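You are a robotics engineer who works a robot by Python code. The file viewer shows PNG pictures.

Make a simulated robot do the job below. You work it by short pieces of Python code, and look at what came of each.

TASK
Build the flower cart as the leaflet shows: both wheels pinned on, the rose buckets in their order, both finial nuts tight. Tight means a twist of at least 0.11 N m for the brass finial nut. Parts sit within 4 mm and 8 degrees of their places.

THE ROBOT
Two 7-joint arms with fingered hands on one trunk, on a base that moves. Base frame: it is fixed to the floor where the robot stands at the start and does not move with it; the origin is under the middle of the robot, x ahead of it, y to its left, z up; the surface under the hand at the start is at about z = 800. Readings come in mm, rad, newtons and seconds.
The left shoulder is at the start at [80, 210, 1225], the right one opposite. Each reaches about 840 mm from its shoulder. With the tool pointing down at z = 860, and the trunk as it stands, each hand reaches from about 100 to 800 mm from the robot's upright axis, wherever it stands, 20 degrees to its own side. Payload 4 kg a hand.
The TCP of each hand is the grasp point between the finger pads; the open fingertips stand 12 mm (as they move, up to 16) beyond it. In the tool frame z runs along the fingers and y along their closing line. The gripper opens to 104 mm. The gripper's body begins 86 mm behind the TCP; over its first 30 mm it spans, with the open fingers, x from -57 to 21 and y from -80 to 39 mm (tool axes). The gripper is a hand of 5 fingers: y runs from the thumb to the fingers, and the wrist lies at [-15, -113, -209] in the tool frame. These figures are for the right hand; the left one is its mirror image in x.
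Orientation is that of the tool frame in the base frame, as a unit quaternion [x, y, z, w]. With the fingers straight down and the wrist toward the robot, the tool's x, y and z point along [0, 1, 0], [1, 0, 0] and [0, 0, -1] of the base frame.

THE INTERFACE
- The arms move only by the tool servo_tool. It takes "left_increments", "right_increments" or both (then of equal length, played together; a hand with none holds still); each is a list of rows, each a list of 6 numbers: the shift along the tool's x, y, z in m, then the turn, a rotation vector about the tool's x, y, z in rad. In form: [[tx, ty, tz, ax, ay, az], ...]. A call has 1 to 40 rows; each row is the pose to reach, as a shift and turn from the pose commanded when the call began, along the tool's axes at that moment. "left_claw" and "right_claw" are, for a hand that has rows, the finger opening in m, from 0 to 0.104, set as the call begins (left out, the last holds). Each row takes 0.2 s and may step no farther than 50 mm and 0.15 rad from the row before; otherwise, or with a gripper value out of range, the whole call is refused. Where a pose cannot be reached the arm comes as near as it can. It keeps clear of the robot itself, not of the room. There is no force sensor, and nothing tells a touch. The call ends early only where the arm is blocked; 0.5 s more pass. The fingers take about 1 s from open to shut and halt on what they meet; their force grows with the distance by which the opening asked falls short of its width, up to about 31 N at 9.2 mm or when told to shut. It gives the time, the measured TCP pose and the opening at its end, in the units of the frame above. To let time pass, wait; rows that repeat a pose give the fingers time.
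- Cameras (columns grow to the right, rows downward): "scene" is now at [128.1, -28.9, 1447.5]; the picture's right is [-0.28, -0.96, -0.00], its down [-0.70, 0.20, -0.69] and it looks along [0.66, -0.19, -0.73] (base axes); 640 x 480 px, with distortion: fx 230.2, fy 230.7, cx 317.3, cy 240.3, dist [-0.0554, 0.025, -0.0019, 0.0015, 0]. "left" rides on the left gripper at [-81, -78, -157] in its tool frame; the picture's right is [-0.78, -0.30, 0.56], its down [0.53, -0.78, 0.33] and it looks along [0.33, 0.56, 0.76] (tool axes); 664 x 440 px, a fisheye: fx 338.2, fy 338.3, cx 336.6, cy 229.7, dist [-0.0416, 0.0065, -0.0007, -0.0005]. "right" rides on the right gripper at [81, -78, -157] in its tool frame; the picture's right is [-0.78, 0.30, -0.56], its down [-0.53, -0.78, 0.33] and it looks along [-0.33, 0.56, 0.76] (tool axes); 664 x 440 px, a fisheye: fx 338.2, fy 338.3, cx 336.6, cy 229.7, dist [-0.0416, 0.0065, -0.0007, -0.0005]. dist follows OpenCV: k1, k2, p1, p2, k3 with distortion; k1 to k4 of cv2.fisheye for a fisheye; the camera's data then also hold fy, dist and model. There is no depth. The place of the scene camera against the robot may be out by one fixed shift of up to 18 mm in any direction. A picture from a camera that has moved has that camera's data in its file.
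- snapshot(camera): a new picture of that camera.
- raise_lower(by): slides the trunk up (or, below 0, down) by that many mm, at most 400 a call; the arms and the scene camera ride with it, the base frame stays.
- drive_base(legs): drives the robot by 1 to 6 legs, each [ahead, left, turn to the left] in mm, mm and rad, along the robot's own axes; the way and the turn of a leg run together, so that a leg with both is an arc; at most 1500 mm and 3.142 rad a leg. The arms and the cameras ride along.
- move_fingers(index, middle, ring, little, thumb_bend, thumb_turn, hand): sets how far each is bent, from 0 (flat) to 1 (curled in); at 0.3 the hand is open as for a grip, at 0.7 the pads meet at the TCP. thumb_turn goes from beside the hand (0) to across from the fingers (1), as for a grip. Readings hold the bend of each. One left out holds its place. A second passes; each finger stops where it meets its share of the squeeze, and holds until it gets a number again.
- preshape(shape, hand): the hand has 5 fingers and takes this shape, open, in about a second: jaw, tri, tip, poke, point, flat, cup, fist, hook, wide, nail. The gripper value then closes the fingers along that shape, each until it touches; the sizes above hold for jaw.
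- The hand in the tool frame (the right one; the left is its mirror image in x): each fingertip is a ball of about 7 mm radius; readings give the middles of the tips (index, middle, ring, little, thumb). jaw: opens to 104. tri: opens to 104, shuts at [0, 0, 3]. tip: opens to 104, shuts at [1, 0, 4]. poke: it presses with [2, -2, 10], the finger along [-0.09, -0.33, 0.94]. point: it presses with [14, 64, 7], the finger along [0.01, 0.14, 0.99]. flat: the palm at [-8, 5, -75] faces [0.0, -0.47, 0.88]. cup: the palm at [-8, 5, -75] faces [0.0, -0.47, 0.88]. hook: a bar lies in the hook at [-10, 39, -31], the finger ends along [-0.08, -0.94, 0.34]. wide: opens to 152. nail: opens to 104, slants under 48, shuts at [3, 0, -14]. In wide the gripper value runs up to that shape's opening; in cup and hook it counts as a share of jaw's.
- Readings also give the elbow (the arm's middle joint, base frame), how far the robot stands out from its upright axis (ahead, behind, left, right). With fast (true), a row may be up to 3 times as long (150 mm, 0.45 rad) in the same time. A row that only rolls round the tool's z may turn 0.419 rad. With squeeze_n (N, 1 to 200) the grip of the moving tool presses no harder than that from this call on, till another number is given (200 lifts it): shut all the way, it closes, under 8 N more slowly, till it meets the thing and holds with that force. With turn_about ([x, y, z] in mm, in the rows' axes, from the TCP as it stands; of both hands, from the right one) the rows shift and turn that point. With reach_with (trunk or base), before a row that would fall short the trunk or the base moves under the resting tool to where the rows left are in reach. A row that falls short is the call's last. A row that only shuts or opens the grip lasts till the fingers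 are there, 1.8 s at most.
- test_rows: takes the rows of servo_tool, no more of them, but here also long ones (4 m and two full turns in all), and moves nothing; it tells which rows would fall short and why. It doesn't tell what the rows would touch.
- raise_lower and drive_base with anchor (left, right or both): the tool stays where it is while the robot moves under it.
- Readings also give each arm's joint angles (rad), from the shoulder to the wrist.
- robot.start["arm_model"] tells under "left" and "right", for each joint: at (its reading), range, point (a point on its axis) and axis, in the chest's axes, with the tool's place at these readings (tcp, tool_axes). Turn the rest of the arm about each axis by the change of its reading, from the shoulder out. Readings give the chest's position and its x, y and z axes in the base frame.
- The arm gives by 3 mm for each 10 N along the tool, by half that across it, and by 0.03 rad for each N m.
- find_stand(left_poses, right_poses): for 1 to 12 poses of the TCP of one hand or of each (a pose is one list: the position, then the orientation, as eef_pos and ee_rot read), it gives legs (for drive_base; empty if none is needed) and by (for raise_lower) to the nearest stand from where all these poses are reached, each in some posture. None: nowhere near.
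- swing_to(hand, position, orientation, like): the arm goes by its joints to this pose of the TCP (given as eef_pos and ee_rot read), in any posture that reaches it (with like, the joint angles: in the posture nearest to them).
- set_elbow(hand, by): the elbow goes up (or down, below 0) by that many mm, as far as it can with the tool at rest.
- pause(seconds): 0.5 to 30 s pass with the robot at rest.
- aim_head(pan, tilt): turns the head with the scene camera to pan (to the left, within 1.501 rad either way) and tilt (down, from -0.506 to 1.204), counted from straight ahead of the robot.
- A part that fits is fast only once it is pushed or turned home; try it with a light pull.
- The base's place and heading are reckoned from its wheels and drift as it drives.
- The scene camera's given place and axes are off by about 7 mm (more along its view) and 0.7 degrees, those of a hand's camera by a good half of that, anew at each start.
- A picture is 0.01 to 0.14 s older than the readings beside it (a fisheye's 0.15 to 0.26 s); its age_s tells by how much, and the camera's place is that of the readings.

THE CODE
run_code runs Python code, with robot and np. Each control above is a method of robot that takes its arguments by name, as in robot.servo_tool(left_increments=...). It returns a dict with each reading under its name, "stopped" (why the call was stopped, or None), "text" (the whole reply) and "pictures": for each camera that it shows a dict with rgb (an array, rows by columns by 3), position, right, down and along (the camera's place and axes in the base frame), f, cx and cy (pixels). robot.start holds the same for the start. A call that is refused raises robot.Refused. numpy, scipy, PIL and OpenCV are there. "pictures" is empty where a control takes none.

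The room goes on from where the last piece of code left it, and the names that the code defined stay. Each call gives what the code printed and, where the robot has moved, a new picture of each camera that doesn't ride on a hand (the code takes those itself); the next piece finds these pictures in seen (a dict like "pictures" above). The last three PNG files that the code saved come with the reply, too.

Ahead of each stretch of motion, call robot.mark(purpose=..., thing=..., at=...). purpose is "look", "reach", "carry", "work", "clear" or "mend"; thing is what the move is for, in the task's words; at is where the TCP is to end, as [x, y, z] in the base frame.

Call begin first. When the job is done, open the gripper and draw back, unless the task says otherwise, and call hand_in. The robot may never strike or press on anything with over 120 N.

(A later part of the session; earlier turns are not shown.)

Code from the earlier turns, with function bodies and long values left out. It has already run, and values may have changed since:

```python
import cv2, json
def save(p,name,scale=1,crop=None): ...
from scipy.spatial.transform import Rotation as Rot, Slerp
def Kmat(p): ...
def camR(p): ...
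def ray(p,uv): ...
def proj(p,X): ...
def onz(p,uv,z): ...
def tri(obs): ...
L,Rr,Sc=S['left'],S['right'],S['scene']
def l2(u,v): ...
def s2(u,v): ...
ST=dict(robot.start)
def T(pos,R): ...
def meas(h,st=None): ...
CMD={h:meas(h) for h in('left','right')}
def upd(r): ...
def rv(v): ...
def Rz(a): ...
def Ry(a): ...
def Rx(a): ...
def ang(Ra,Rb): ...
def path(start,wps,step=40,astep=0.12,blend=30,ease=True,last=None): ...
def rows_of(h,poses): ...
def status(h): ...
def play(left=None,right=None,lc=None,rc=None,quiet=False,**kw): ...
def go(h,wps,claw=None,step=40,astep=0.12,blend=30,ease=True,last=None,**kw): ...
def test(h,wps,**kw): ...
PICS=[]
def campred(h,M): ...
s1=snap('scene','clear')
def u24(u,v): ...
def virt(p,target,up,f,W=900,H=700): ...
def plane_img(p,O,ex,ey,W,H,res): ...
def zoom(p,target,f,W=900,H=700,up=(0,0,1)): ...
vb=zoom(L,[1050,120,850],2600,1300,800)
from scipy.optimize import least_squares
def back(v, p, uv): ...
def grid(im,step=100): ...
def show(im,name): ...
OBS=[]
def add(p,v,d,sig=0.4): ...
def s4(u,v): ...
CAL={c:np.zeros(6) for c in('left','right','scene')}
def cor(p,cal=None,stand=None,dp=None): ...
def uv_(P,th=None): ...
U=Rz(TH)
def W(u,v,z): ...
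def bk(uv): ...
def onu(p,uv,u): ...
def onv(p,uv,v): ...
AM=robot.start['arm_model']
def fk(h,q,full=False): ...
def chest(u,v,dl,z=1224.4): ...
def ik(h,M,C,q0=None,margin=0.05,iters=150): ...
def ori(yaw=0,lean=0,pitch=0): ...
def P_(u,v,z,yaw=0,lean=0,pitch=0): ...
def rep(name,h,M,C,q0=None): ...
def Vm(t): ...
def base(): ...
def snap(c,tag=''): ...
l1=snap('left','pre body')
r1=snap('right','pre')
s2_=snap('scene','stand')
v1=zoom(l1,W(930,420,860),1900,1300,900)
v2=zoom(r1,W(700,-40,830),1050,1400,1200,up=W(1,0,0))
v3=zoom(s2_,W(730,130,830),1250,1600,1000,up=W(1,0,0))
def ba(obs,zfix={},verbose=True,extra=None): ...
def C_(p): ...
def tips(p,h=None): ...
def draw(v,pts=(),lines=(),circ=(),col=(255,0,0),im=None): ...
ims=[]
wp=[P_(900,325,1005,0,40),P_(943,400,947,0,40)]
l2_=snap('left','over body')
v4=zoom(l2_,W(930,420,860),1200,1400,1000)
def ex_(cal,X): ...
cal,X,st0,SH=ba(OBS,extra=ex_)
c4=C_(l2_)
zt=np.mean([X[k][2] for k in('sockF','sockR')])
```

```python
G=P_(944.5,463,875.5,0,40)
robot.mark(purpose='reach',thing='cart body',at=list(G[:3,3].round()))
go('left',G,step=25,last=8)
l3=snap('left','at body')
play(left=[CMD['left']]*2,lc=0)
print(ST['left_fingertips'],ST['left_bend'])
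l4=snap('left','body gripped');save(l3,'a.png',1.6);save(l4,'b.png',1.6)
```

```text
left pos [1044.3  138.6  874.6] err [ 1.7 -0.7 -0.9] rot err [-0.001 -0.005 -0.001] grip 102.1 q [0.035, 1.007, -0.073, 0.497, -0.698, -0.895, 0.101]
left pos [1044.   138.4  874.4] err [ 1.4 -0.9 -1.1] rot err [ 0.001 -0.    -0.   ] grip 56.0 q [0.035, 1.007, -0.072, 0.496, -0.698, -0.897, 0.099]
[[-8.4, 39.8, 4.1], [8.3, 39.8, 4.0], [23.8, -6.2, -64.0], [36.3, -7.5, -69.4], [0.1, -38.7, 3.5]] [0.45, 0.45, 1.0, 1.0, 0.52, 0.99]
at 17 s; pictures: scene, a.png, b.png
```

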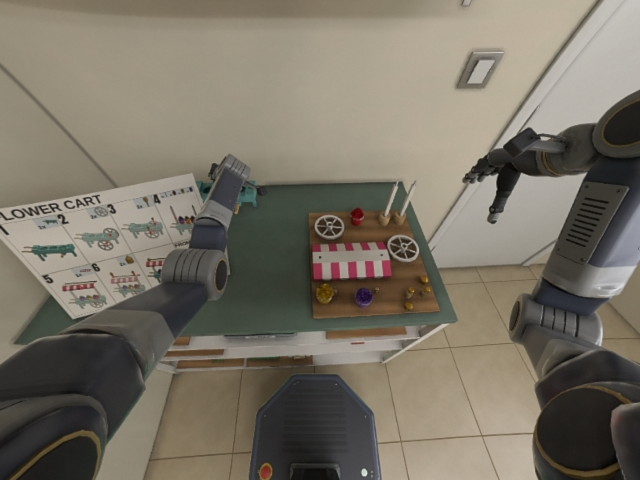

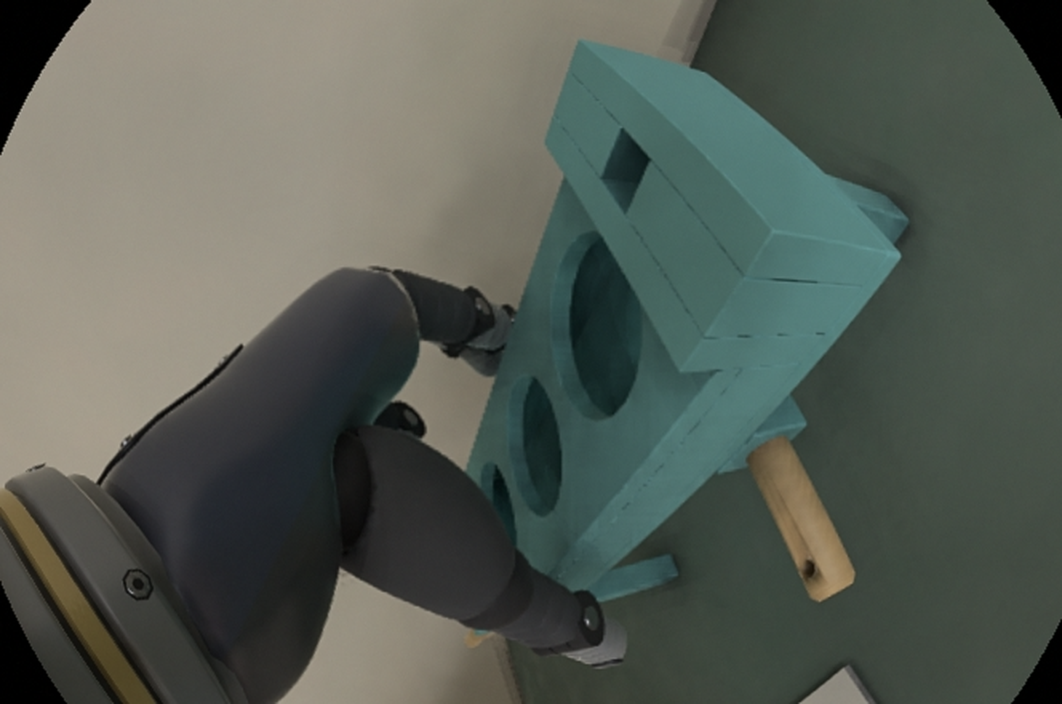

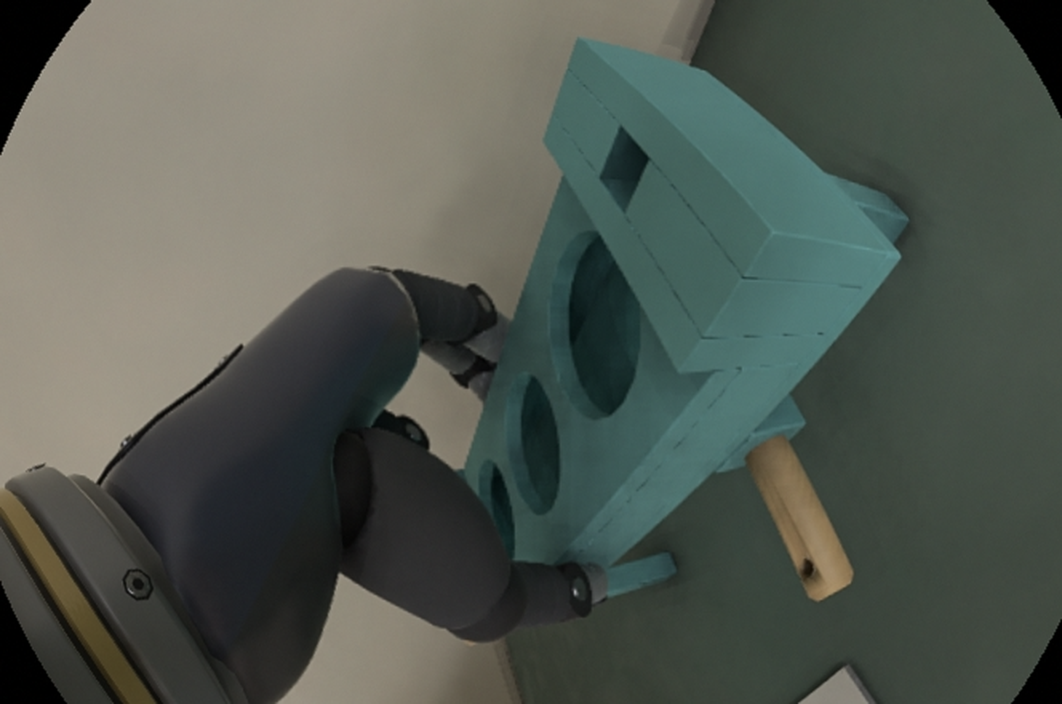

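```python
def u16(u,v): return ((u+.5)/1.6-.5,(v+.5)/1.6-.5)
add(l3,None,dict(cFf=u16(581,40),cFfi=u16(545,144),cFn=u16(772,230),cFni=u16(681,372),cFnb=u16(902,257),sockF=u16(625,169),axhole=u16(810,568),standR=u16(848,666),footC=u16(909,219)),.6)
cal,X,st0,SH=ba(OBS,extra=ex_);CAL.update(cal)
print({k:uv_(v).round(1).tolist() for k,v in X.items() if k[0] in 'csbaf' or k in('h1','h2','hub1','hub2')})
CH=T(ST['chest position'],Rz(-0.3633))
CART0=T(W(944.4,436,801),U)   # cart frame: x across (finger side +), y to the handles, z up
GL=np.linalg.inv(meas('left'))@CART0
def segd(a,b,c,d):
    t=np.linspace(0,1,12)[:,None];A=a+t*(b-a);B=c+t*(d-c)
    return np.linalg.norm(A[:,None]-B[None],axis=2).min()
def tp(M,p): return M[:3,:3]@np.array(p,float)+M[:3,3]
def caps(h,M,Pw):
    s=1 if h=='right' else -1
    return dict(up=(Pw[1],Pw[3],50),fore=(Pw[3],Pw[5],42),wr=(Pw[5],Pw[5],55),palm=(Pw[5],tp(M,[-17*s,-25,-95]),43),cam=(tp(M,[81*s,-78,-157]),tp(M,[20*s,-80,-165]),24),fing=(tp(M,[-15*s,25,-75]),tp(M,[-2*s,25,-10]),22),th=(tp(M,[0,-45,-85]),tp(M,[0,-25,-10]),15))
def clear(ca,cb):
    return min((segd(a[0],a[1],b[0],b[1])-a[2]-b[2],i,j) for i,a in ca.items() for j,b in cb.items())
def marg(h,q):
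    rg=np.array(AM[h]['range']);m=np.minimum(q-rg[:,0],rg[:,1]-q);return m.min().round(2),int(m.argmin())
def cartpose(u,v,z,psi,pit=0):
    """pose of the cart with its axle centre at u,v,z"""
    R=U@Rz(np.radians(psi))@Rx(np.radians(-pit));return T(W(u,v,z)-R@np.array([0,-46,47.]),R)
def wheelhand(K,side,roll,out=62):
    z=-side*K[:3,0];up=np.array([0,0,1.]);x=up-z*(z@up);x/=np.linalg.norm(x)
    R=np.array([x,np.cross(z,x),z]).T@Rz(np.radians(roll))
    return T(tp(K,[side*out,-46,47]),R)
torso={'t':(tp(CH,[0,0,-500]),tp(CH,[0,0,0]),130)}
def evalp(u,v,z,psi,pit,side,roll,ql=None):
    K=cartpose(u,v,z,psi,pit);ML=K@np.linalg.inv(GL);MR=wheelhand(K,side,roll,80)
    q1,e1,P1=ik('left',ML,CH,ST['left_joint angles'],iters=50);q2,e2,P2=ik('right',MR,CH,[0.5,0.3,-0.4,1.6,0.3,-0.5,0],iters=50)
    cl,cr=caps('left',ML,P1),caps('right',MR,P2);c=clear(cl,cr);ct=clear({k:x for k,x in cr.items() if k!='up'},torso)
    print((u,v,z,psi,pit,side,roll),'L',round(e1[0]),marg('left',q1),q1.round(1),'R',round(e2[0]),marg('right',q2),q2.round(1),'clr',round(c[0]),c[1:],round(ct[0]),'Relb',uv_(P2[3]).round(0),'Rwr',uv_(P2[5]).round(0))
for psi,pit in[(20,0),(35,0),(35,30)]:
    for roll in(0,-45,-90,-135): evalp(680,180,1020,psi,pit,-1,roll)
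for psi,pit in[(-90,0),(-70,0),(-55,0)]:
    for roll in(0,-45,-90): evalp(600,230,1000,psi,pit,1,roll)
```

```text
cost 107.7482948459118 243
{'left': [-2.5072, 0.0964, 6.8443, 0.0026, 0.007, -0.0136], 'right': [2.1633, 4.0956, -2.4346, 0.0006, -0.001, -0.0044], 'scene': [0.1134, -0.1183, 7.5492, 0.012, 0.0078, -0.011]} [-1.247 -1.287  0.007] [ 0.443 -1.464 -6.408]
[(1, 'cFnb', array([ 1.5, -0.1])), (2, 'lfBR', array([-1.8,  0.9]))]
{'axN': [870.6, 392.2, 846.4], 'axhole': [877.4, 391.8, 852.7], 'b1': [944.1, 490.7, 886.1], 'b2': [944.6, 438.3, 885.6], 'b3': [945.5, 386.4, 884.2], 'cFf': [979.2, 331.2, 892.3], 'cFfi': [978.8, 358.6, 893.2], 'cFn': [910.4, 330.4, 892.8], 'cFnb': [911.4, 332.2, 855.2], 'cFni': [909.8, 357.5, 893.2], 'cRf': [980.0, 548.9, 894.1], 'cRfi': [980.0, 520.8, 893.9], 'cRni': [910.0, 518.3, 893.8], 'footC': [940.8, 340.1, 800.4], 'footF': [935.9, 341.9, 806.0], 'h1': [688.0, 114.0, 841.2], 'h2': [690.2, -72.5, 841.4], 'hub1': [819.5, 75.7, 835.1], 'hub2': [725.9, -152.6, 836.0], 'sockF': [945.1, 344.7, 892.6], 'sockR': [943.7, 531.4, 895.3], 'standR': [840.8, 442.1, 802.6]}
(680, 180, 1020, 20, 0, -1, 0) L 0 (np.float64(0.28), 5) [-1.2  0.9  0.8  1.5 -1.6 -1.7 -0. ] R 0 (np.float64(0.05), 6) [ 0.5 -0.2 -1.5  1.8 -1.7 -1.3  2.9] clr -46 ('up', 'fore') -51 Relb [211. -57. 930.] Rwr [ 369.  188. 1005.]
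(680, 180, 1020, 20, 0, -1, -45) L 0 (np.float64(0.28), 5) [-1.2  0.9  0.8  1.5 -1.6 -1.7 -0. ] R 0 (np.float64(0.5), 1) [ 0.6 -0.7 -1.   1.6  0.1  0.9  0.2] clr 4 ('up', 'fore') -104 Relb [111.  40. 993.] Rwr [384. 147. 929.]
(680, 180, 1020, 20, 0, -1, -90) L 0 (np.float64(0.28), 5) [-1.2  0.9  0.8  1.5 -1.6 -1.7 -0. ] R 0 (np.float64(0.87), 1) [-0.7 -0.3 -0.1  1.7  0.4  0.9 -0.5] clr 40 ('fore', 'fing') 28 Relb [ 189. -130.  943.] Rwr [413.  67. 907.]
(680, 180, 1020, 20, 0, -1, -135) L 0 (np.float64(0.28), 5) [-1.2  0.9  0.8  1.5 -1.6 -1.7 -0. ] R 0 (np.float64(0.11), 6) [ 0.7 -0.5 -0.7  1.8  1.8 -1.1 -2.9] clr 35 ('fore', 'fing') -60 Relb [144.  44. 975.] Rwr [439.  -4. 950.]
(680, 180, 1020, 35, 0, -1, 0) L 0 (np.float64(0.26), 5) [-1.2  1.1  1.   1.4 -1.9 -1.7  0.2] R 0 (np.float64(0.19), 1) [ 0.8 -1.  -0.9  2.  -0.4  0.3  1.3] clr -36 ('fore', 'cam') -131 Relb [  83.  106. 1064.] Rwr [ 378.  107. 1005.]
(680, 180, 1020, 35, 0, -1, -45) L 0 (np.float64(0.26), 5) [-1.2  1.1  1.   1.4 -1.9 -1.7  0.2] R 0 (np.float64(0.81), 3) [-0.6 -0.3 -0.2  1.8  0.7  0.8  0. ] clr 27 ('up', 'cam') 18 Relb [ 176. -125.  946.] Rwr [403.  71. 929.]
(680, 180, 1020, 35, 0, -1, -90) L 0 (np.float64(0.26), 5) [-1.2  1.1  1.   1.4 -1.9 -1.7  0.2] R 0 (np.float64(0.61), 1) [ 0.9 -0.5 -0.8  1.7  2.1 -1.2 -2.3] clr 43 ('th', 'fing') -83 Relb [166.  65. 975.] Rwr [452.   2. 907.]
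(680, 180, 1020, 35, 0, -1, -135) L 0 (np.float64(0.26), 5) [-1.2  1.1  1.   1.4 -1.9 -1.7  0.2] R 0 (np.float64(0.38), 6) [ 0.8 -0.3 -0.7  1.7  1.9 -1.3 -2.6] clr 39 ('th', 'fing') -19 Relb [200.  -6. 939.] Rwr [495. -60. 950.]
(680, 180, 1020, 35, 30, -1, 0) L 0 (np.float64(0.28), 5) [-1.3  0.8  0.9  1.8 -1.3 -1.7  0.3] R 0 (np.float64(0.19), 1) [ 0.8 -1.  -0.9  2.  -0.4  0.3  1.3] clr -57 ('up', 'fore') -131 Relb [  83.  106. 1064.] Rwr [ 378.  107. 1005.]
(680, 180, 1020, 35, 30, -1, -45) L 0 (np.float64(0.28), 5) [-1.3  0.8  0.9  1.8 -1.3 -1.7  0.3] R 0 (np.float64(0.81), 3) [-0.6 -0.3 -0.2  1.8  0.7  0.8  0. ] clr -8 ('fore', 'cam') 18 Relb [ 176. -125.  946.] Rwr [403.  71. 929.]
(680, 180, 1020, 35, 30, -1, -90) L 0 (np.float64(0.28), 5) [-1.3  0.8  0.9  1.8 -1.3 -1.7  0.3] R 0 (np.float64(0.61), 1) [ 0.9 -0.5 -0.8  1.7  2.1 -1.2 -2.3] clr 41 ('up', 'fore') -83 Relb [166.  65. 975.] Rwr [452.   2. 907.]
(680, 180, 1020, 35, 30, -1, -135) L 0 (np.float64(0.28), 5) [-1.3  0.8  0.9  1.8 -1.3 -1.7  0.3] R 0 (np.float64(0.38), 6) [ 0.8 -0.3 -0.7  1.7  1.9 -1.3 -2.6] clr 40 ('th', 'fing') -19 Relb [200.  -6. 939.] Rwr [495. -60. 950.]
(600, 230, 1000, -90, 0, 1, 0) L 0 (np.float64(0.33), 5) [ 0.3  0.4 -0.3  2.1  0.7 -1.7 -1.3] R 0 (np.float64(0.7), 3) [ 0.5 -0.2 -0.5  1.9  1.4 -1.   0.1] clr 41 ('fing', 'fing') 2 Relb [191. -27. 938.] Rwr [487. -59. 985.]
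(600, 230, 1000, -90, 0, 1, -45) L 0 (np.float64(0.33), 5) [ 0.3  0.4 -0.3  2.1  0.7 -1.7 -1.3] R 0 (np.float64(0.78), 5) [ 0.7 -0.1 -0.7  1.5  2.  -1.2 -1. ] clr 38 ('fing', 'fing') 25 Relb [230. -48. 928.] Rwr [530. -59. 909.]
(600, 230, 1000, -90, 0, 1, -90) L 0 (np.float64(0.33), 5) [ 0.3  0.4 -0.3  2.1  0.7 -1.7 -1.3] R 0 (np.float64(0.41), 5) [ 0.4  0.3 -0.6  1.1  2.4 -1.6 -1.8] clr 45 ('fing', 'fing') 105 Relb [ 321. -103.  932.] Rwr [615. -59. 887.]
(600, 230, 1000, -70, 0, 1, 0) L 0 (np.float64(0.35), 3) [ 0.1  0.3 -0.2  2.2  0.3 -1.7 -1.1] R 0 (np.float64(0.76), 5) [ 0.5  0.2 -0.5  1.5  1.6 -1.2  0.1] clr 41 ('fing', 'fing') 86 Relb [298. -92. 927.] Rwr [592. -81. 985.]
(600, 230, 1000, -70, 0, 1, -45) L 0 (np.float64(0.35), 3) [ 0.1  0.3 -0.2  2.2  0.3 -1.7 -1.1] R 0 (np.float64(0.6), 5) [ 0.3  0.3 -0.5  1.1  2.2 -1.4 -0.9] clr 38 ('fing', 'fing') 112 Relb [ 336. -103.  935.] Rwr [633. -66. 909.]
(600, 230, 1000, -70, 0, 1, -90) L 0 (np.float64(0.35), 3) [ 0.1  0.3 -0.2  2.2  0.3 -1.7 -1.1] R 0 (np.float64(0.08), 5) [ 0.   0.6 -0.4  0.6  2.4 -1.9 -1.7] clr 45 ('fing', 'fing') 154 Relb [429. -86. 971.] Rwr [713. -37. 887.]
(600, 230, 1000, -55, 0, 1, 0) L 0 (np.float64(0.3), 3) [-0.1  0.3 -0.2  2.3 -0.  -1.7 -0.9] R 0 (np.float64(0.6), 5) [ 0.3  0.5 -0.5  1.2  1.8 -1.4  0.1] clr 41 ('fing', 'fing') 144 Relb [ 378. -116.  949.] Rwr [673. -72. 985.]
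(600, 230, 1000, -55, 0, 1, -45) L 0 (np.float64(0.3), 3) [-0.1  0.3 -0.2  2.3 -0.  -1.7 -0.9] R 0 (np.float64(0.35), 5) [ 0.1  0.6 -0.4  0.8  2.2 -1.7 -0.9] clr 38 ('fing', 'fing') 151 Relb [417. -94. 965.] Rwr [709. -47. 909.]
(600, 230, 1000, -55, 0, 1, -90) L 0 (np.float64(0.3), 3) [-0.1  0.3 -0.2  2.3 -0.  -1.7 -0.9] R 26 (np.float64(0.05), 4) [ 0.1  0.8 -1.   0.5  2.8 -2.  -1.8] clr 45 ('fing', 'fing') 205 Relb [ 481. -106. 1016.] Rwr [744.  -8. 909.]
at 17 s; pictures: none, as the robot has not moved
```

```python
robot.mark(purpose='carry',thing='cart body',at=list(W(940,440,925).round()))
go('left',[P_(944.5,461,895,0,40),P_(940,435,925,0,40)],step=20,blend=12)
l5=snap('left','lifted');save(l5,'b.png',1.6)
print(ST['left_fingertips'])
# wheel size from the earlier stills
def circ(c,r,n=(0,0,1),N=72):
    n=np.array(n,float);n/=np.linalg.norm(n);a=np.cross(n,[1,0,0.3]);a/=np.linalg.norm(a);b=np.cross(n,a);t=np.linspace(0,2*np.pi,N+1)
    return np.array(c)+r*(np.cos(t)[:,None]*a+np.sin(t)[:,None]*b)
ims=[]
for p,c in((r1,X['hub2']),(Rr,X['hub2']),(L,X['hub1']),(r1,X['hub1'])):
    q=C_(p);d=np.linalg.norm(c-q['position']);v=virt(q,c-[0,0,12],W(1,0,0),d*5.2,600,560)
    ims.append(draw(v,lines=[circ(c,9.5),circ(c-[0,0,9],47),circ(c-[0,0,18],47),circ(c-[0,0,9],39),circ(c-[0,0,26],9.5)]))
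show(np.vstack([np.hstack(ims[:2]),np.hstack(ims[2:])]),'a.png')
```

```text
left pos [1031.1  115.3  923.3] err [ 1.6  1.2 -1.7] rot err [ 0.002 -0.002  0.   ] grip 55.2 q [-0.014, 1.007, -0.061, 0.654, -0.663, -1.049, 0.019]
[[-8.4, 39.8, 4.1], [8.3, 39.8, 4.0], [24.6, -4.9, -64.4], [36.5, -5.5, -70.5], [-0.6, -38.4, 2.5]]
at 18 s; pictures: scene, b.png, a.png
```

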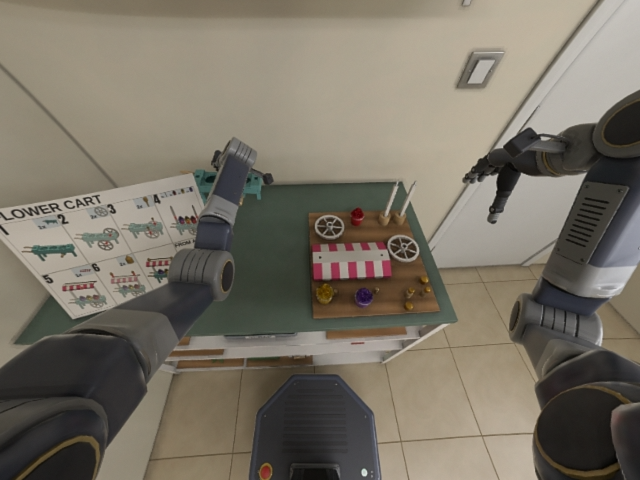

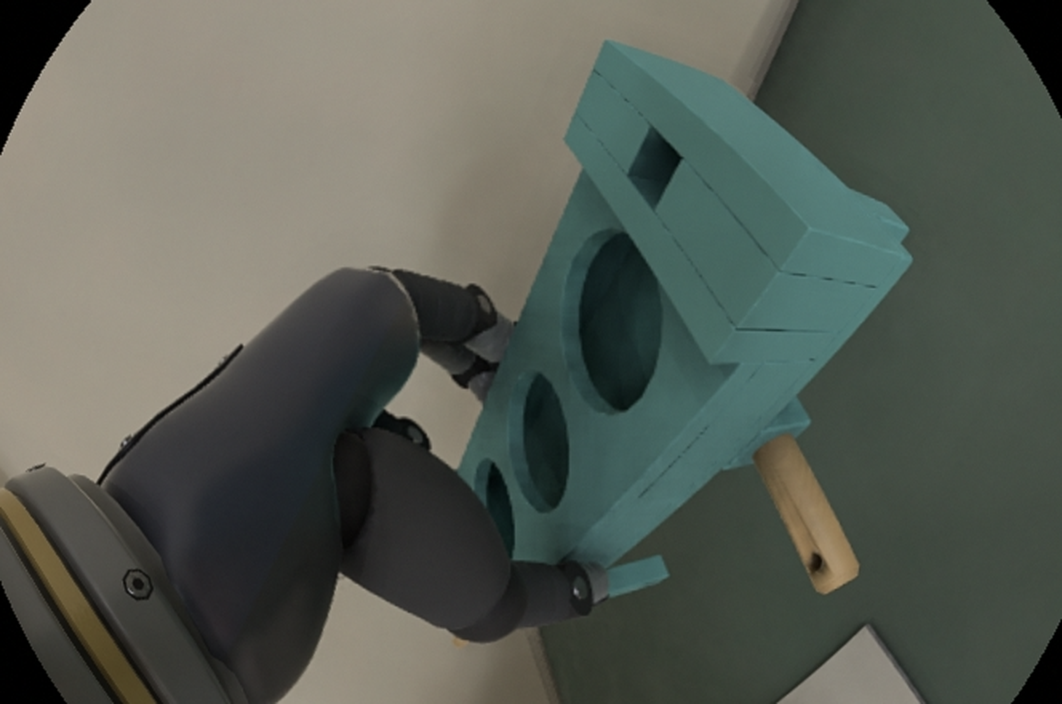

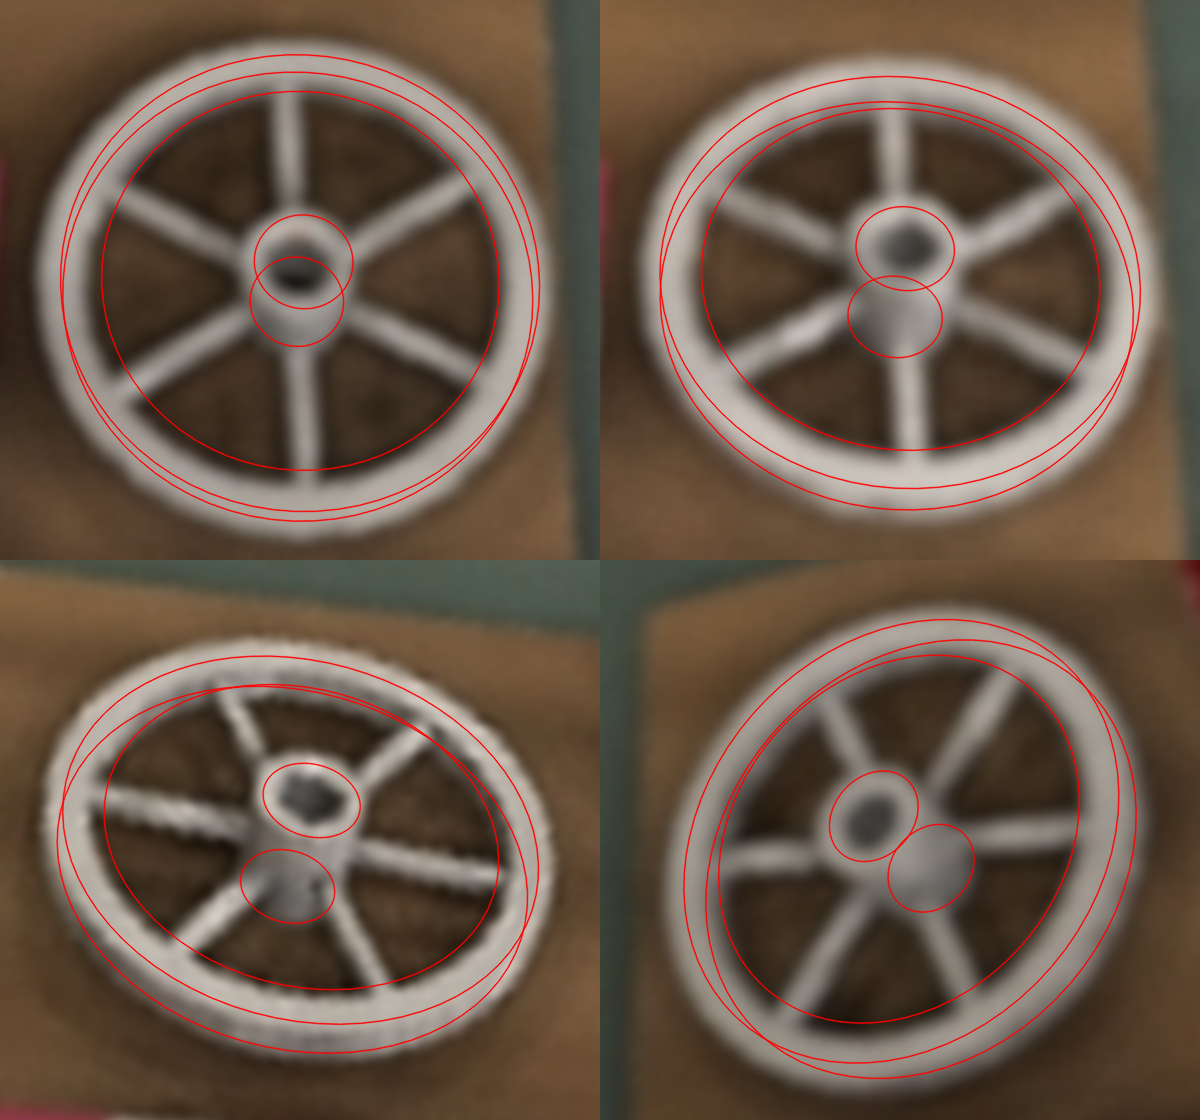

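```python
Ci=np.linalg.inv(CART0)
CM={k:tp(Ci,X[k]) for k in('cFf','cFfi','cFn','cFni','cFnb','sockF','axhole','footC','sockR','b1','b2','b3','axN','cRf','cRfi','cRni')}
def pnp(obs,M0,model=CM,prior=None):
    """obs: list of (camera, name or point, raw uv)"""
    def mk(x): return M0@T(x[:3],rv(x[3:]))
    def res(x):
        M=mk(x);r=[proj(c,tp(M,model[k] if isinstance(k,str) else k))-np.array(uv) for c,k,uv in obs]
        if prior is not None: r.append(x/np.array(prior)*.5)
        return np.concatenate(r)
    s=least_squares(res,np.zeros(6),x_scale=[1,1,1,.01,.01,.01]);return mk(s.x),s.x,s.fun
o5=dict(cFf=u16(606,40),cFfi=u16(564,141),cFn=u16(808,227),cFni=u16(713,363),cFnb=u16(913,258),sockF=u16(655,166),axhole=u16(817,562),footC=u16(909,230))
M5,x,f=pnp([(C_(l5),k,uv) for k,uv in o5.items()],meas('left')@GL);print(x[:3],np.degrees(x[3:]),f.round(1))
l6=snap('left');print(ST['t'])
def flow(a,b,pts):
    g=lambda p:cv2.cvtColor(p['rgb'],cv2.COLOR_RGB2GRAY)
    p0=np.array(pts,np.float32).reshape(-1,1,2);p1,s,e=cv2.calcOpticalFlowPyrLK(g(a),g(b),p0,None,winSize=(21,21),maxLevel=3)
    return (p1-p0).reshape(-1,2)
print(l5['st']['t'],flow(l5,l6,list(o5.values())).round(2).tolist())
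```

```text
[ 1.719  3.912 -1.753] [ 3.004 -0.341  0.131] [ 0.6  0.2  0.2  0.   0.8 -0.6 -0.6 -0.3 -0.2  1.2 -1.   0.5  0.2  0.  -0.  -1.1]
18.1
18.1 [[-1.149999976158142, 6.0], [1.6799999475479126, 0.20000000298023224], [-60.470001220703125, -51.720001220703125], [-1.399999976158142, 0.5], [0.7799999713897705, 0.019999999552965164], [73.43000030517578, -138.97999572753906], [-0.23000000417232513, 0.20999999344348907], [0.6800000071525574, 0.019999999552965164]]
at 18 s; pictures: none, as the robot has not moved
```

```python
GL=np.linalg.inv(meas('left'))@M5
K1=cartpose(720,160,1040,20,0);ML=K1@np.linalg.inv(GL)
wl=[P_(932,255,985,0,40),P_(800,232,1050,8,40),ML]
wr=[P_(722,-160,960,0,0),P_(724,-152,900,0,0)]
print(test('left',wl),test('right',wr))
robot.mark(purpose='reach',thing='wheel',at=list(W(724,-152,900).round()))
upd(robot.preshape(shape='tri',hand='right'))
robot.mark(purpose='carry',thing='cart body',at=list(ML[:3,3].round()))
a=path(CMD['left'],wl,step=35,astep=.1,blend=50);b=path(CMD['right'],wr,step=20)
print(len(a),len(b))
play(left=a,right=b)
l7=snap('left','fit pose 1');r3=snap('right','over wheel2');s4_=snap('scene')
save(l7,'l.png',1.6);save(r3,'r.png',2)
print(uv_(ST['left_elbow']),uv_(ST['right_elbow']))
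```

```text
every row is in reach
left fingertips at the last pose, as now bent (base frame): [[773.0, -5.0, 1057.0], [773.0, 8.0, 1067.0], [729.0, -22.0, 1132.0], [728.0, -16.0, 1144.0], [694.0, -2.0, 1062.0]] every row is in reach
right fingertips at the last pose, as now bent (base frame): [[695.0, -386.0, 898.0], [690.0, -402.0, 897.0], [685.0, -418.0, 901.0], [678.0, -432.0, 920.0], [582.0, -354.0, 899.0]]
15 13
left pos [ 731.8   -2.  1064.4] err [-0.3  2.2 -2.5] rot err [ 0.001 -0.001 -0.002] grip 54.3 q [-0.74, 0.923, 0.169, 1.4, -1.201, -2.018, 0.065]
right pos [ 638.9 -374.3  901. ] err [ 0.6 -0.4  1. ] rot err [0.002 0.001 0.002] grip 102.2 q [0.777, 0.513, -0.707, 1.677, 0.368, -1.407, -0.002]
[ 444.884  191.305 1028.5  ] [ 351.067 -169.85   957.4  ]
at 23 s; pictures: scene, l.png, r.png
```

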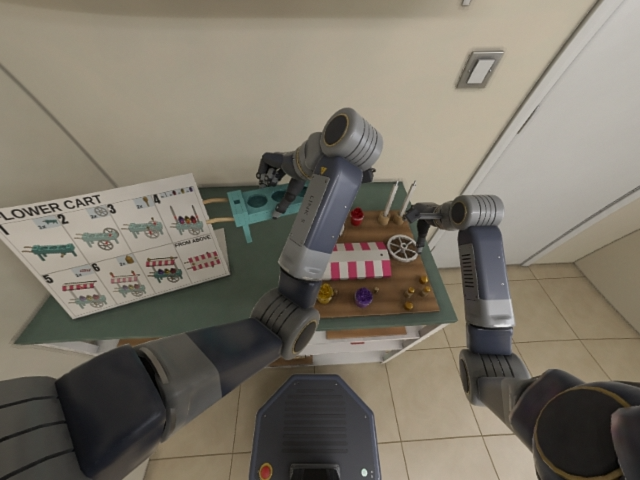

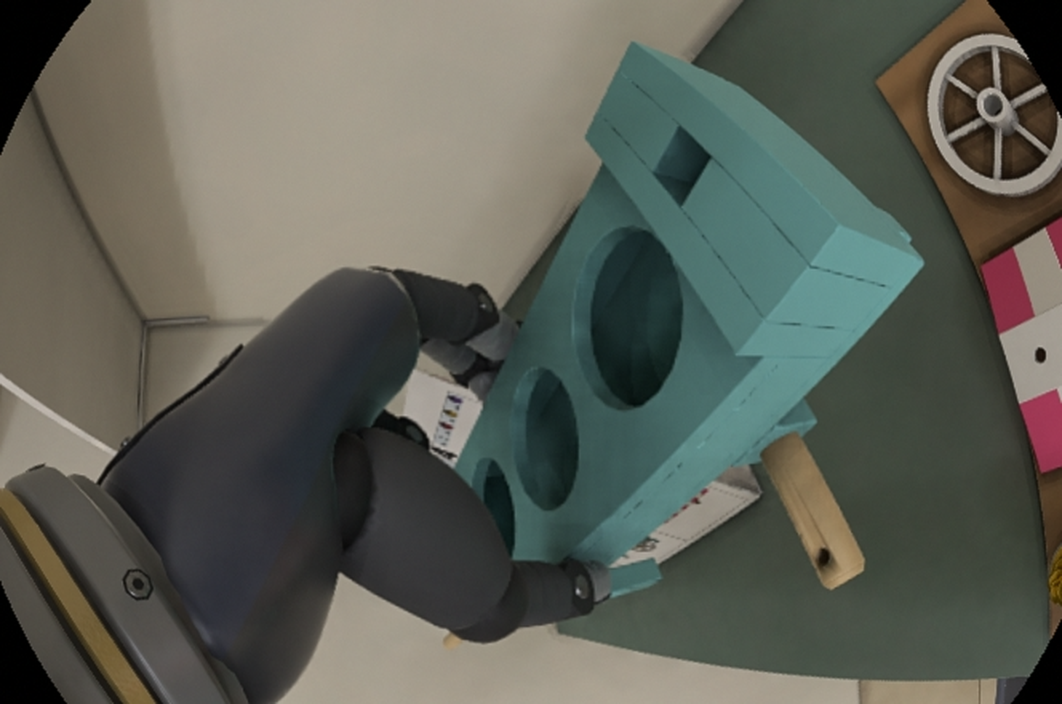

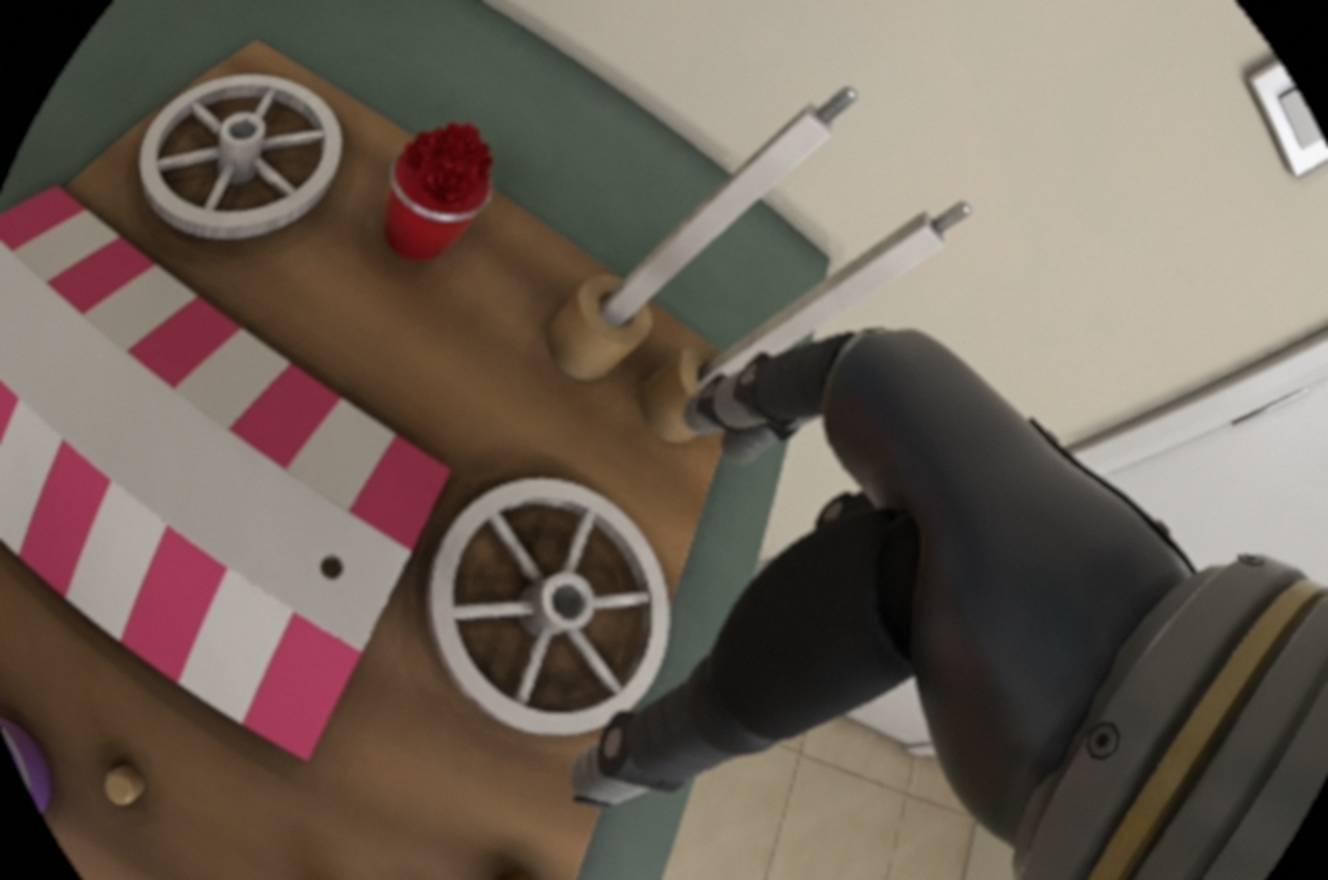

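```python
from scipy.ndimage import map_coordinates, gaussian_filter1d
def chan(p,kind='gray'):
    a=p['rgb'].astype(float)
    if kind=='gray': return a.mean(2)
    if kind=='blue': return a[...,2]
    if kind=='wood': return a[...,0]-a[...,2]
    if kind=='rg': return a[...,0]-a[...,1]
    if kind=='min': return a.min(2)
def edgefit(views,fn,x0,scale,prior=None,search=(4,2.5,1.5),minmag=3,verbose=True):
    """fn(x,cam,i)-> list of (P Nx3, Q Nx3 (a point to the 'inside'), tangent Nx3, channel, polarity(+1: inside brighter, 0 any))"""
    x=np.array(x0,float);xp=x.copy();cache={}
    for s in search:
        M=[]
        for i,c in enumerate(views):
            for j,(P,Q,Tn,ch,pol) in enumerate(fn(x,c,i)):
                if len(P)==0: continue
                key=(i,ch)
                if key not in cache: cache[key]=chan(c,ch)
                a=np.atleast_2d(proj(c,P));t=np.atleast_2d(proj(c,P+Tn*.2))-a;t/=np.linalg.norm(t,axis=1,keepdims=True)+1e-9
                n=np.c_[-t[:,1],t[:,0]];sg=np.sign(((np.atleast_2d(proj(c,Q))-a)*n).sum(1));n*=sg[:,None]
                g=np.arange(-s-1,s+1.01,.25)
                pr=0
                for o in(-.7,0,.7):
                    xy=a[:,None]+g[None,:,None]*n[:,None]+o*t[:,None]
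                    pr=pr+map_coordinates(cache[key],[xy[...,1],xy[...,0]],order=1,mode='nearest')/3
                d=gaussian_filter1d(pr,2.5,axis=1,order=1,mode='nearest')*4
                d=np.abs(d) if pol==0 else d*pol
                dd=d[:,4:-4];k=dd.argmax(1)+4;r=np.arange(len(k));m=d[r,k]
                den=d[r,k-1]-2*m+d[r,k+1];off=np.where(den<-1e-9,.5*(d[r,k-1]-d[r,k+1])/np.minimum(den,-1e-9),0)
                ok=(m>minmag)&(k>4)&(k<len(g)-5)&(a[:,0]>2)&(a[:,1]>2)&(a[:,0]<c['rgb'].shape[1]-3)&(a[:,1]<c['rgb'].shape[0]-3)
                M.append((i,j,a+(g[k]+np.clip(off,-1,1)*.25)[:,None]*n,n,ok))
        xr=x.copy()
        def res(y):
            r=[];cur={}
            for i,j,tg,n,ok in M:
                if i not in cur: cur[i]=fn(y,views[i],i)
                P=cur[i][j][0];r.append((((np.atleast_2d(proj(views[i],P))-tg)*n).sum(1))[ok])
            if prior is not None: r.append((y-xp)/np.array(prior)*.5)
            return np.concatenate(r)
        sol=least_squares(res,x,loss='cauchy',f_scale=.4,x_scale=np.array(scale,float),diff_step=None);x=sol.x
    if verbose: print('n',len(sol.fun),'med',np.median(np.abs(sol.fun)).round(2),'in',(np.abs(sol.fun)<.6).mean().round(2))
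    return x,M
def ring(M,r,z0,z1,cam,inner=False,ch='blue',pol=1,N=72,mask=None):
    t=np.linspace(0,2*np.pi,N,endpoint=False);n=np.c_[np.cos(t),np.sin(t),0*t];tn=np.c_[-np.sin(t),np.cos(t),0*t]
    cl=tp(np.linalg.inv(M),cam['position']);near,far=(z1,z0) if abs(cl[2]-z1)<abs(cl[2]-z0) else (z0,z1)
    s=-1 if inner else 1
    vis=(s*((cl-n*r)*n).sum(1))>0
    P=n*r+np.c_[0*t,0*t,np.where(vis,far,near)];Q=P-s*n
    if mask is not None: k=mask(t);P,Q,tn=P[k],Q[k],tn[k]
    R=M[:3,:3];return (P@R.T+M[:3,3],Q@R.T+M[:3,3],tn@R.T,ch,pol)
def wheel_fn(x,c,i):
    M=T(x[:3],rv([x[3],x[4],0]));Ro,Ri,h,hh,rb,rh=x[5:11]
    return [ring(M,Ro,-h,h,c),ring(M,Ri,-h,h,c,True),ring(M,rb,hh,hh,c,True,N=24)]
def showfit(views,fn,x,target,mm=130,name='a.png',size=600,up=None,cols=3):
    ims=[]
    for i,c in enumerate(views):
        d=np.linalg.norm(np.array(target)-c['position']);v=virt(c,target,-c['down'] if up is None else up,d*size/mm,size,size);im=v['rgb'].copy()
        for P,*_ in fn(x,c,i):
            if len(P):
                for q in np.atleast_2d(proj(v,P)): cv2.circle(im,(int(q[0]*16),int(q[1]*16)),20,(255,0,0),-1,cv2.LINE_AA,4)
        ims.append(im)
    while len(ims)%min(cols,len(ims)): ims.append(ims[0]*0)
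    k=min(cols,len(ims));show(np.vstack([np.hstack(ims[i:i+k]) for i in range(0,len(ims),k)]),name)
add(r3,None,dict(h2=l2(331.5,567),hub2=l2(567,601),hub1=l2(243,128),tBL=l2(256,40),G9=l2(450,468),F9=l2(411,548),N9=l2(361,652),E9=l2(307,761),N8=l2(294,612),N7=l2(227,567),N6=l2(165,525),N5=l2(110,480),N4=l2(63,439),G0=l2(59,185),post1=l2(851,92),post2=l2(966,207),peg2=l2(121,787),tabBR=l2(829,258)),.5)
add(l7,None,dict(hub1=u16(990,103),tBL=u16(875,80),h1=u16(1041,355),G0=u16(980,263),F0=u16(1000,335),N0=u16(1019,405),lfBR=u16(762,494)),.5)
cal,X2,st0,SH=ba(OBS,extra=ex_);CAL.update(cal)
print({k:uv_(v).round(1).tolist() for k,v in X2.items() if k in('h1','h2','hub1','hub2','tBL','tFR','footC','axN','post1','post2','pin1','pin2')})
vs=[C_(r3),C_(r1),C_(Rr)]
xw2,_=edgefit(vs,wheel_fn,np.r_[X2['hub2']-[0,0,13],0,0,50,41,4.5,13,6.5,11],[1,1,1,.01,.01,1,1,1,1,1,1],prior=[5,5,5,.001,.001,5,5,5,5,5,5]);print(uv_(xw2[:3]),xw2[3:])
showfit(vs,wheel_fn,xw2,xw2[:3],name='a.png')
vs=[C_(r3),C_(l7),C_(L)]
xw1,_=edgefit(vs,wheel_fn,np.r_[X2['hub1']-[0,0,13],0,0,50,41,4.5,13,6.5,11],[1,1,1,.01,.01,1,1,1,1,1,1],prior=[5,5,5,.001,.001,5,5,5,5,5,5]);print(uv_(xw1[:3]),xw1[3:])
showfit(vs,wheel_fn,xw1,xw1[:3],name='b.png')
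```

```text
cost 131.93817100266097 268
{'left': [-1.5322, 0.5538, 7.8157, 0.0005, 0.0068, -0.0129], 'right': [0.9025, 3.7417, -0.7674, 0.0017, -0.0028, -0.0046], 'scene': [0.2001, -0.6811, 9.8144, 0.0111, 0.0067, -0.0114]} [ 0.204 -0.354  0.007] [ 0.38  -0.986 -6.83 ]
[(1, 'cFnb', array([ 1.6, -0. ])), (2, 'lfBR', array([-1.5,  1.4]))]
{'axN': [870.2, 393.0, 845.7], 'footC': [940.4, 341.2, 799.7], 'h1': [687.2, 115.4, 842.2], 'h2': [689.6, -70.3, 842.2], 'hub1': [819.4, 77.9, 834.9], 'hub2': [724.7, -149.8, 837.1], 'pin1': [572.7, -127.6, 845.7], 'pin2': [573.1, -172.3, 845.8], 'post1': [844.3, -112.6, 990.6], 'post2': [844.3, -166.5, 991.2], 'tBL': [896.3, 145.9, 809.9], 'tFR': [524.8, -207.8, 811.2]}
n 499 med 0.36 in 0.69
[ 725.083 -149.909  826.445] [-0.    -0.    50.202 41.253  0.     9.849  5.796 11.   ]
n 377 med 0.12 in 0.87
[817.034  77.748 824.351] [-0.    -0.    49.41  41.498  4.173 11.977  6.129 11.   ]
at 23 s; pictures: a.png, b.png
```

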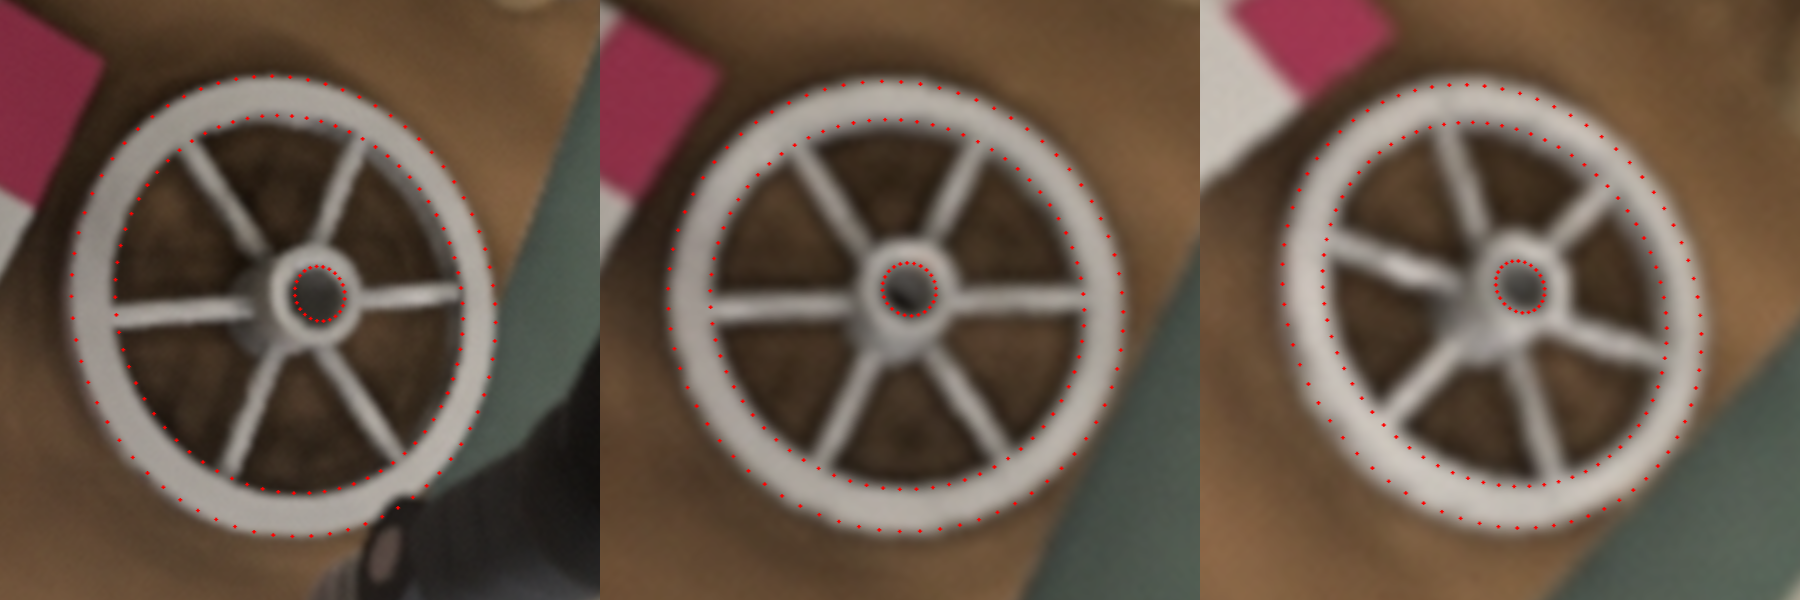

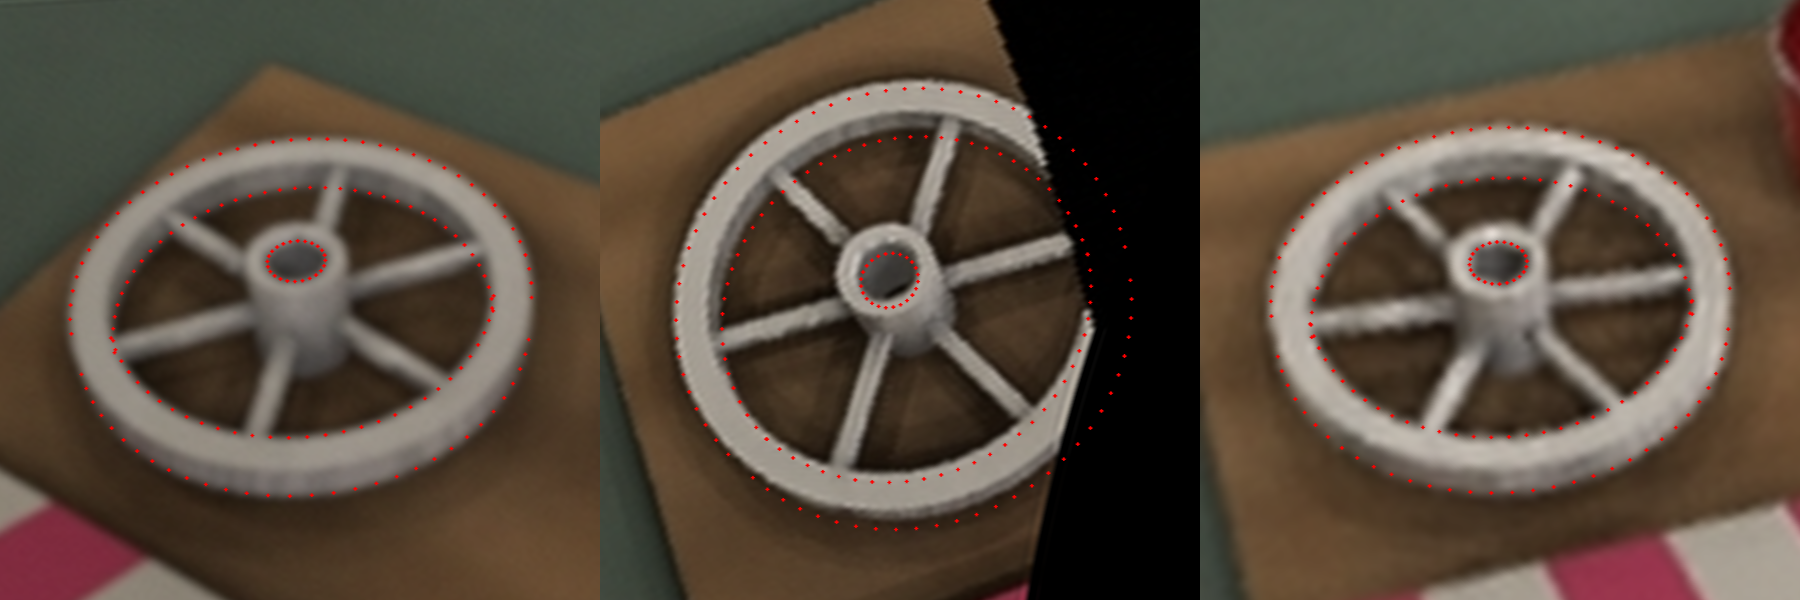

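```python
def cart_in(p,M0,pts): return pnp([(C_(p),k,uv) for k,uv in pts.items()],M0)
Ci=np.linalg.inv(CART0)
o7=dict(cFf=u16(632,41),cFfi=u16(585,137),cFn=u16(839,224),cFni=u16(736,355),cFnb=u16(924,263),sockF=u16(682,165),axhole=u16(824,556))
M7,x,f=cart_in(l7,meas('left')@GL,o7);print(x[:3],np.degrees(x[3:]),f.round(1),l7['st']['t']-l7['age_s'],l5['st']['t']-l5['age_s'],l4['st']['t'])
GL=np.linalg.inv(meas('left'))@M7
def ik3(h,M,C,q0,j3):
    Mc=np.linalg.inv(C)@M;q=np.array(q0,float);idx=[0,1,3,4,5,6]
    for j in np.linspace(q[2],j3,5)[1:]:
        q[2]=j
        for it in range(15):
            E,P,A=fk(h,q,True);e=np.r_[(Mc[:3,3]-E[:3,3])/300,Rot.from_matrix(Mc[:3,:3]@E[:3,:3].T).as_rotvec()]
            J=np.r_[np.cross(A,E[:3,3]-P).T/300,A.T][:,idx];dq=J.T@np.linalg.solve(J@J.T+1e-3*np.eye(6),e);q[idx]+=dq*min(1,.3/np.abs(dq).max())
            if np.abs(e).max()<1e-3:break
    return q,np.abs(e).max(),P@C[:3,:3].T+C[:3,3]
def caps(h,M,Pw,op=50):
    s=1 if h=='right' else -1
    return dict(up=(Pw[1],Pw[3],50),fore=(Pw[3],Pw[5],42),wr=(Pw[5],Pw[5],55),palm=(Pw[5],tp(M,[-17*s,-25,-95]),43),cam=(tp(M,[81*s,-78,-157]),tp(M,[20*s,-80,-165]),24),
      f1=(tp(M,[-3*s,20,-80]),tp(M,[0,op+5,-35]),17),f2=(tp(M,[0,op+5,-35]),tp(M,[0,op+7,2]),14),th=(tp(M,[0,-50,-90]),tp(M,[0,-op-10,-30]),16),th2=(tp(M,[0,-op-10,-30]),tp(M,[0,-op-7,2]),9))
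def ev2(ML,GLx,side,roll,j3l,j3r=-0.3,q0r=[-0.6,-0.3,-0.2,1.8,0.5,0.8,-0.3],outs=(47,100)):
    K=ML@GLx;q1,e1,P1=ik3('left',ML,CH,ST['left_joint angles'],j3l);s=''
    for o in outs:
        MR=wheelhand(K,side,roll,o);q2,e2,P2=ik3('right',MR,CH,q0r,j3r)
        cl,cr=caps('left',ML,P1,33),caps('right',MR,P2,49);c=clear(cl,cr);ct=clear({k:x for k,x in cr.items() if k!='up'},torso)
        s+=f' | e{e2:.2f} {q2.round(1)} clr {c[0]:.0f}{c[1:]} t{ct[0]:.0f} wr{uv_(P2[5]).round(0)}'
    print(roll,'L',q1.round(1),uv_(P1[3]).round(0),s)
def crept(deg): return T([0,0,2],rv([0,np.radians(deg),0]))@T([0,0,-2],np.eye(3))@GL
for sgn in(5,-5): print(sgn,uv_((meas('left')@crept(sgn))[:3,1]))
for j3 in(.17,.8):
    for roll in(-60,-90,-120): ev2(CMD['left'],crept(5),-1,roll,j3)
```

```text
[-0.308  2.332 -0.737] [ 2.211  0.146 -0.168] [ 0.6 -0.4  0.1  0.2 -0.4  0.4  1.1 -0.3 -0.2  0.3 -1.3 -0.3  0.1  0.2] 22.987 17.871000000000002 16.6
5 [-0.334  0.934  0.127]
-5 [-0.337  0.94  -0.047]
-60 L [-0.7  0.9  0.2  1.4 -1.2 -2.   0.1] [ 447.  191. 1030.]  | e0.00 [-0.5 -0.1 -0.3  1.6  0.8  0.9 -0.4] clr -24('up', 'cam') t27 wr[462. 117. 926.] | e0.00 [-0.5 -0.2 -0.3  1.7  0.7  1.  -0.4] clr -45('up', 'cam') t10 wr[412.  99. 926.]
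-90 L [-0.7  0.9  0.2  1.4 -1.2 -2.   0.1] [ 447.  191. 1030.]  | e0.00 [-0.2 -0.1 -0.3  1.6  0.2  0.8 -0.2] clr 13('th', 'f2') t38 wr[482.  62. 918.] | e0.00 [-0.2 -0.3 -0.3  1.7  0.   0.8 -0.2] clr 12('up', 'cam') t24 wr[432.  44. 919.]
-120 L [-0.7  0.9  0.2  1.4 -1.2 -2.   0.1] [ 447.  191. 1030.]  | e0.00 [-0.  -0.1 -0.3  1.7 -0.6  0.7  0.1] clr -5('th', 'f2') t40 wr[501.  10. 941.] | e0.00 [ 0.1 -0.3 -0.3  1.8 -0.7  0.8  0.1] clr 12('fore', 'f1') t22 wr[451.  -7. 941.]
-60 L [-1.1  1.1  0.8  1.4 -1.6 -1.7  0. ] [ 381.  111. 1075.]  | e0.00 [-0.5 -0.1 -0.3  1.6  0.8  0.9 -0.4] clr 36('palm', 'f2') t27 wr[462. 117. 926.] | e0.00 [-0.5 -0.2 -0.3  1.7  0.7  1.  -0.4] clr 39('up', 'cam') t10 wr[412.  99. 926.]
-90 L [-1.1  1.1  0.8  1.4 -1.6 -1.7  0. ] [ 381.  111. 1075.]  | e0.00 [-0.2 -0.1 -0.3  1.6  0.2  0.8 -0.2] clr 13('th', 'f2') t38 wr[482.  62. 918.] | e0.00 [-0.2 -0.3 -0.3  1.7  0.   0.8 -0.2] clr 38('th', 'f2') t24 wr[432.  44. 919.]
-120 L [-1.1  1.1  0.8  1.4 -1.6 -1.7  0. ] [ 381.  111. 1075.]  | e0.00 [-0.  -0.1 -0.3  1.7 -0.6  0.7  0.1] clr -5('th', 'f2') t40 wr[501.  10. 941.] | e0.00 [ 0.1 -0.3 -0.3  1.8 -0.7  0.8  0.1] clr 30('th', 'f2') t22 wr[451.  -7. 941.]
at 23 s; pictures: none, as the robot has not moved
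```

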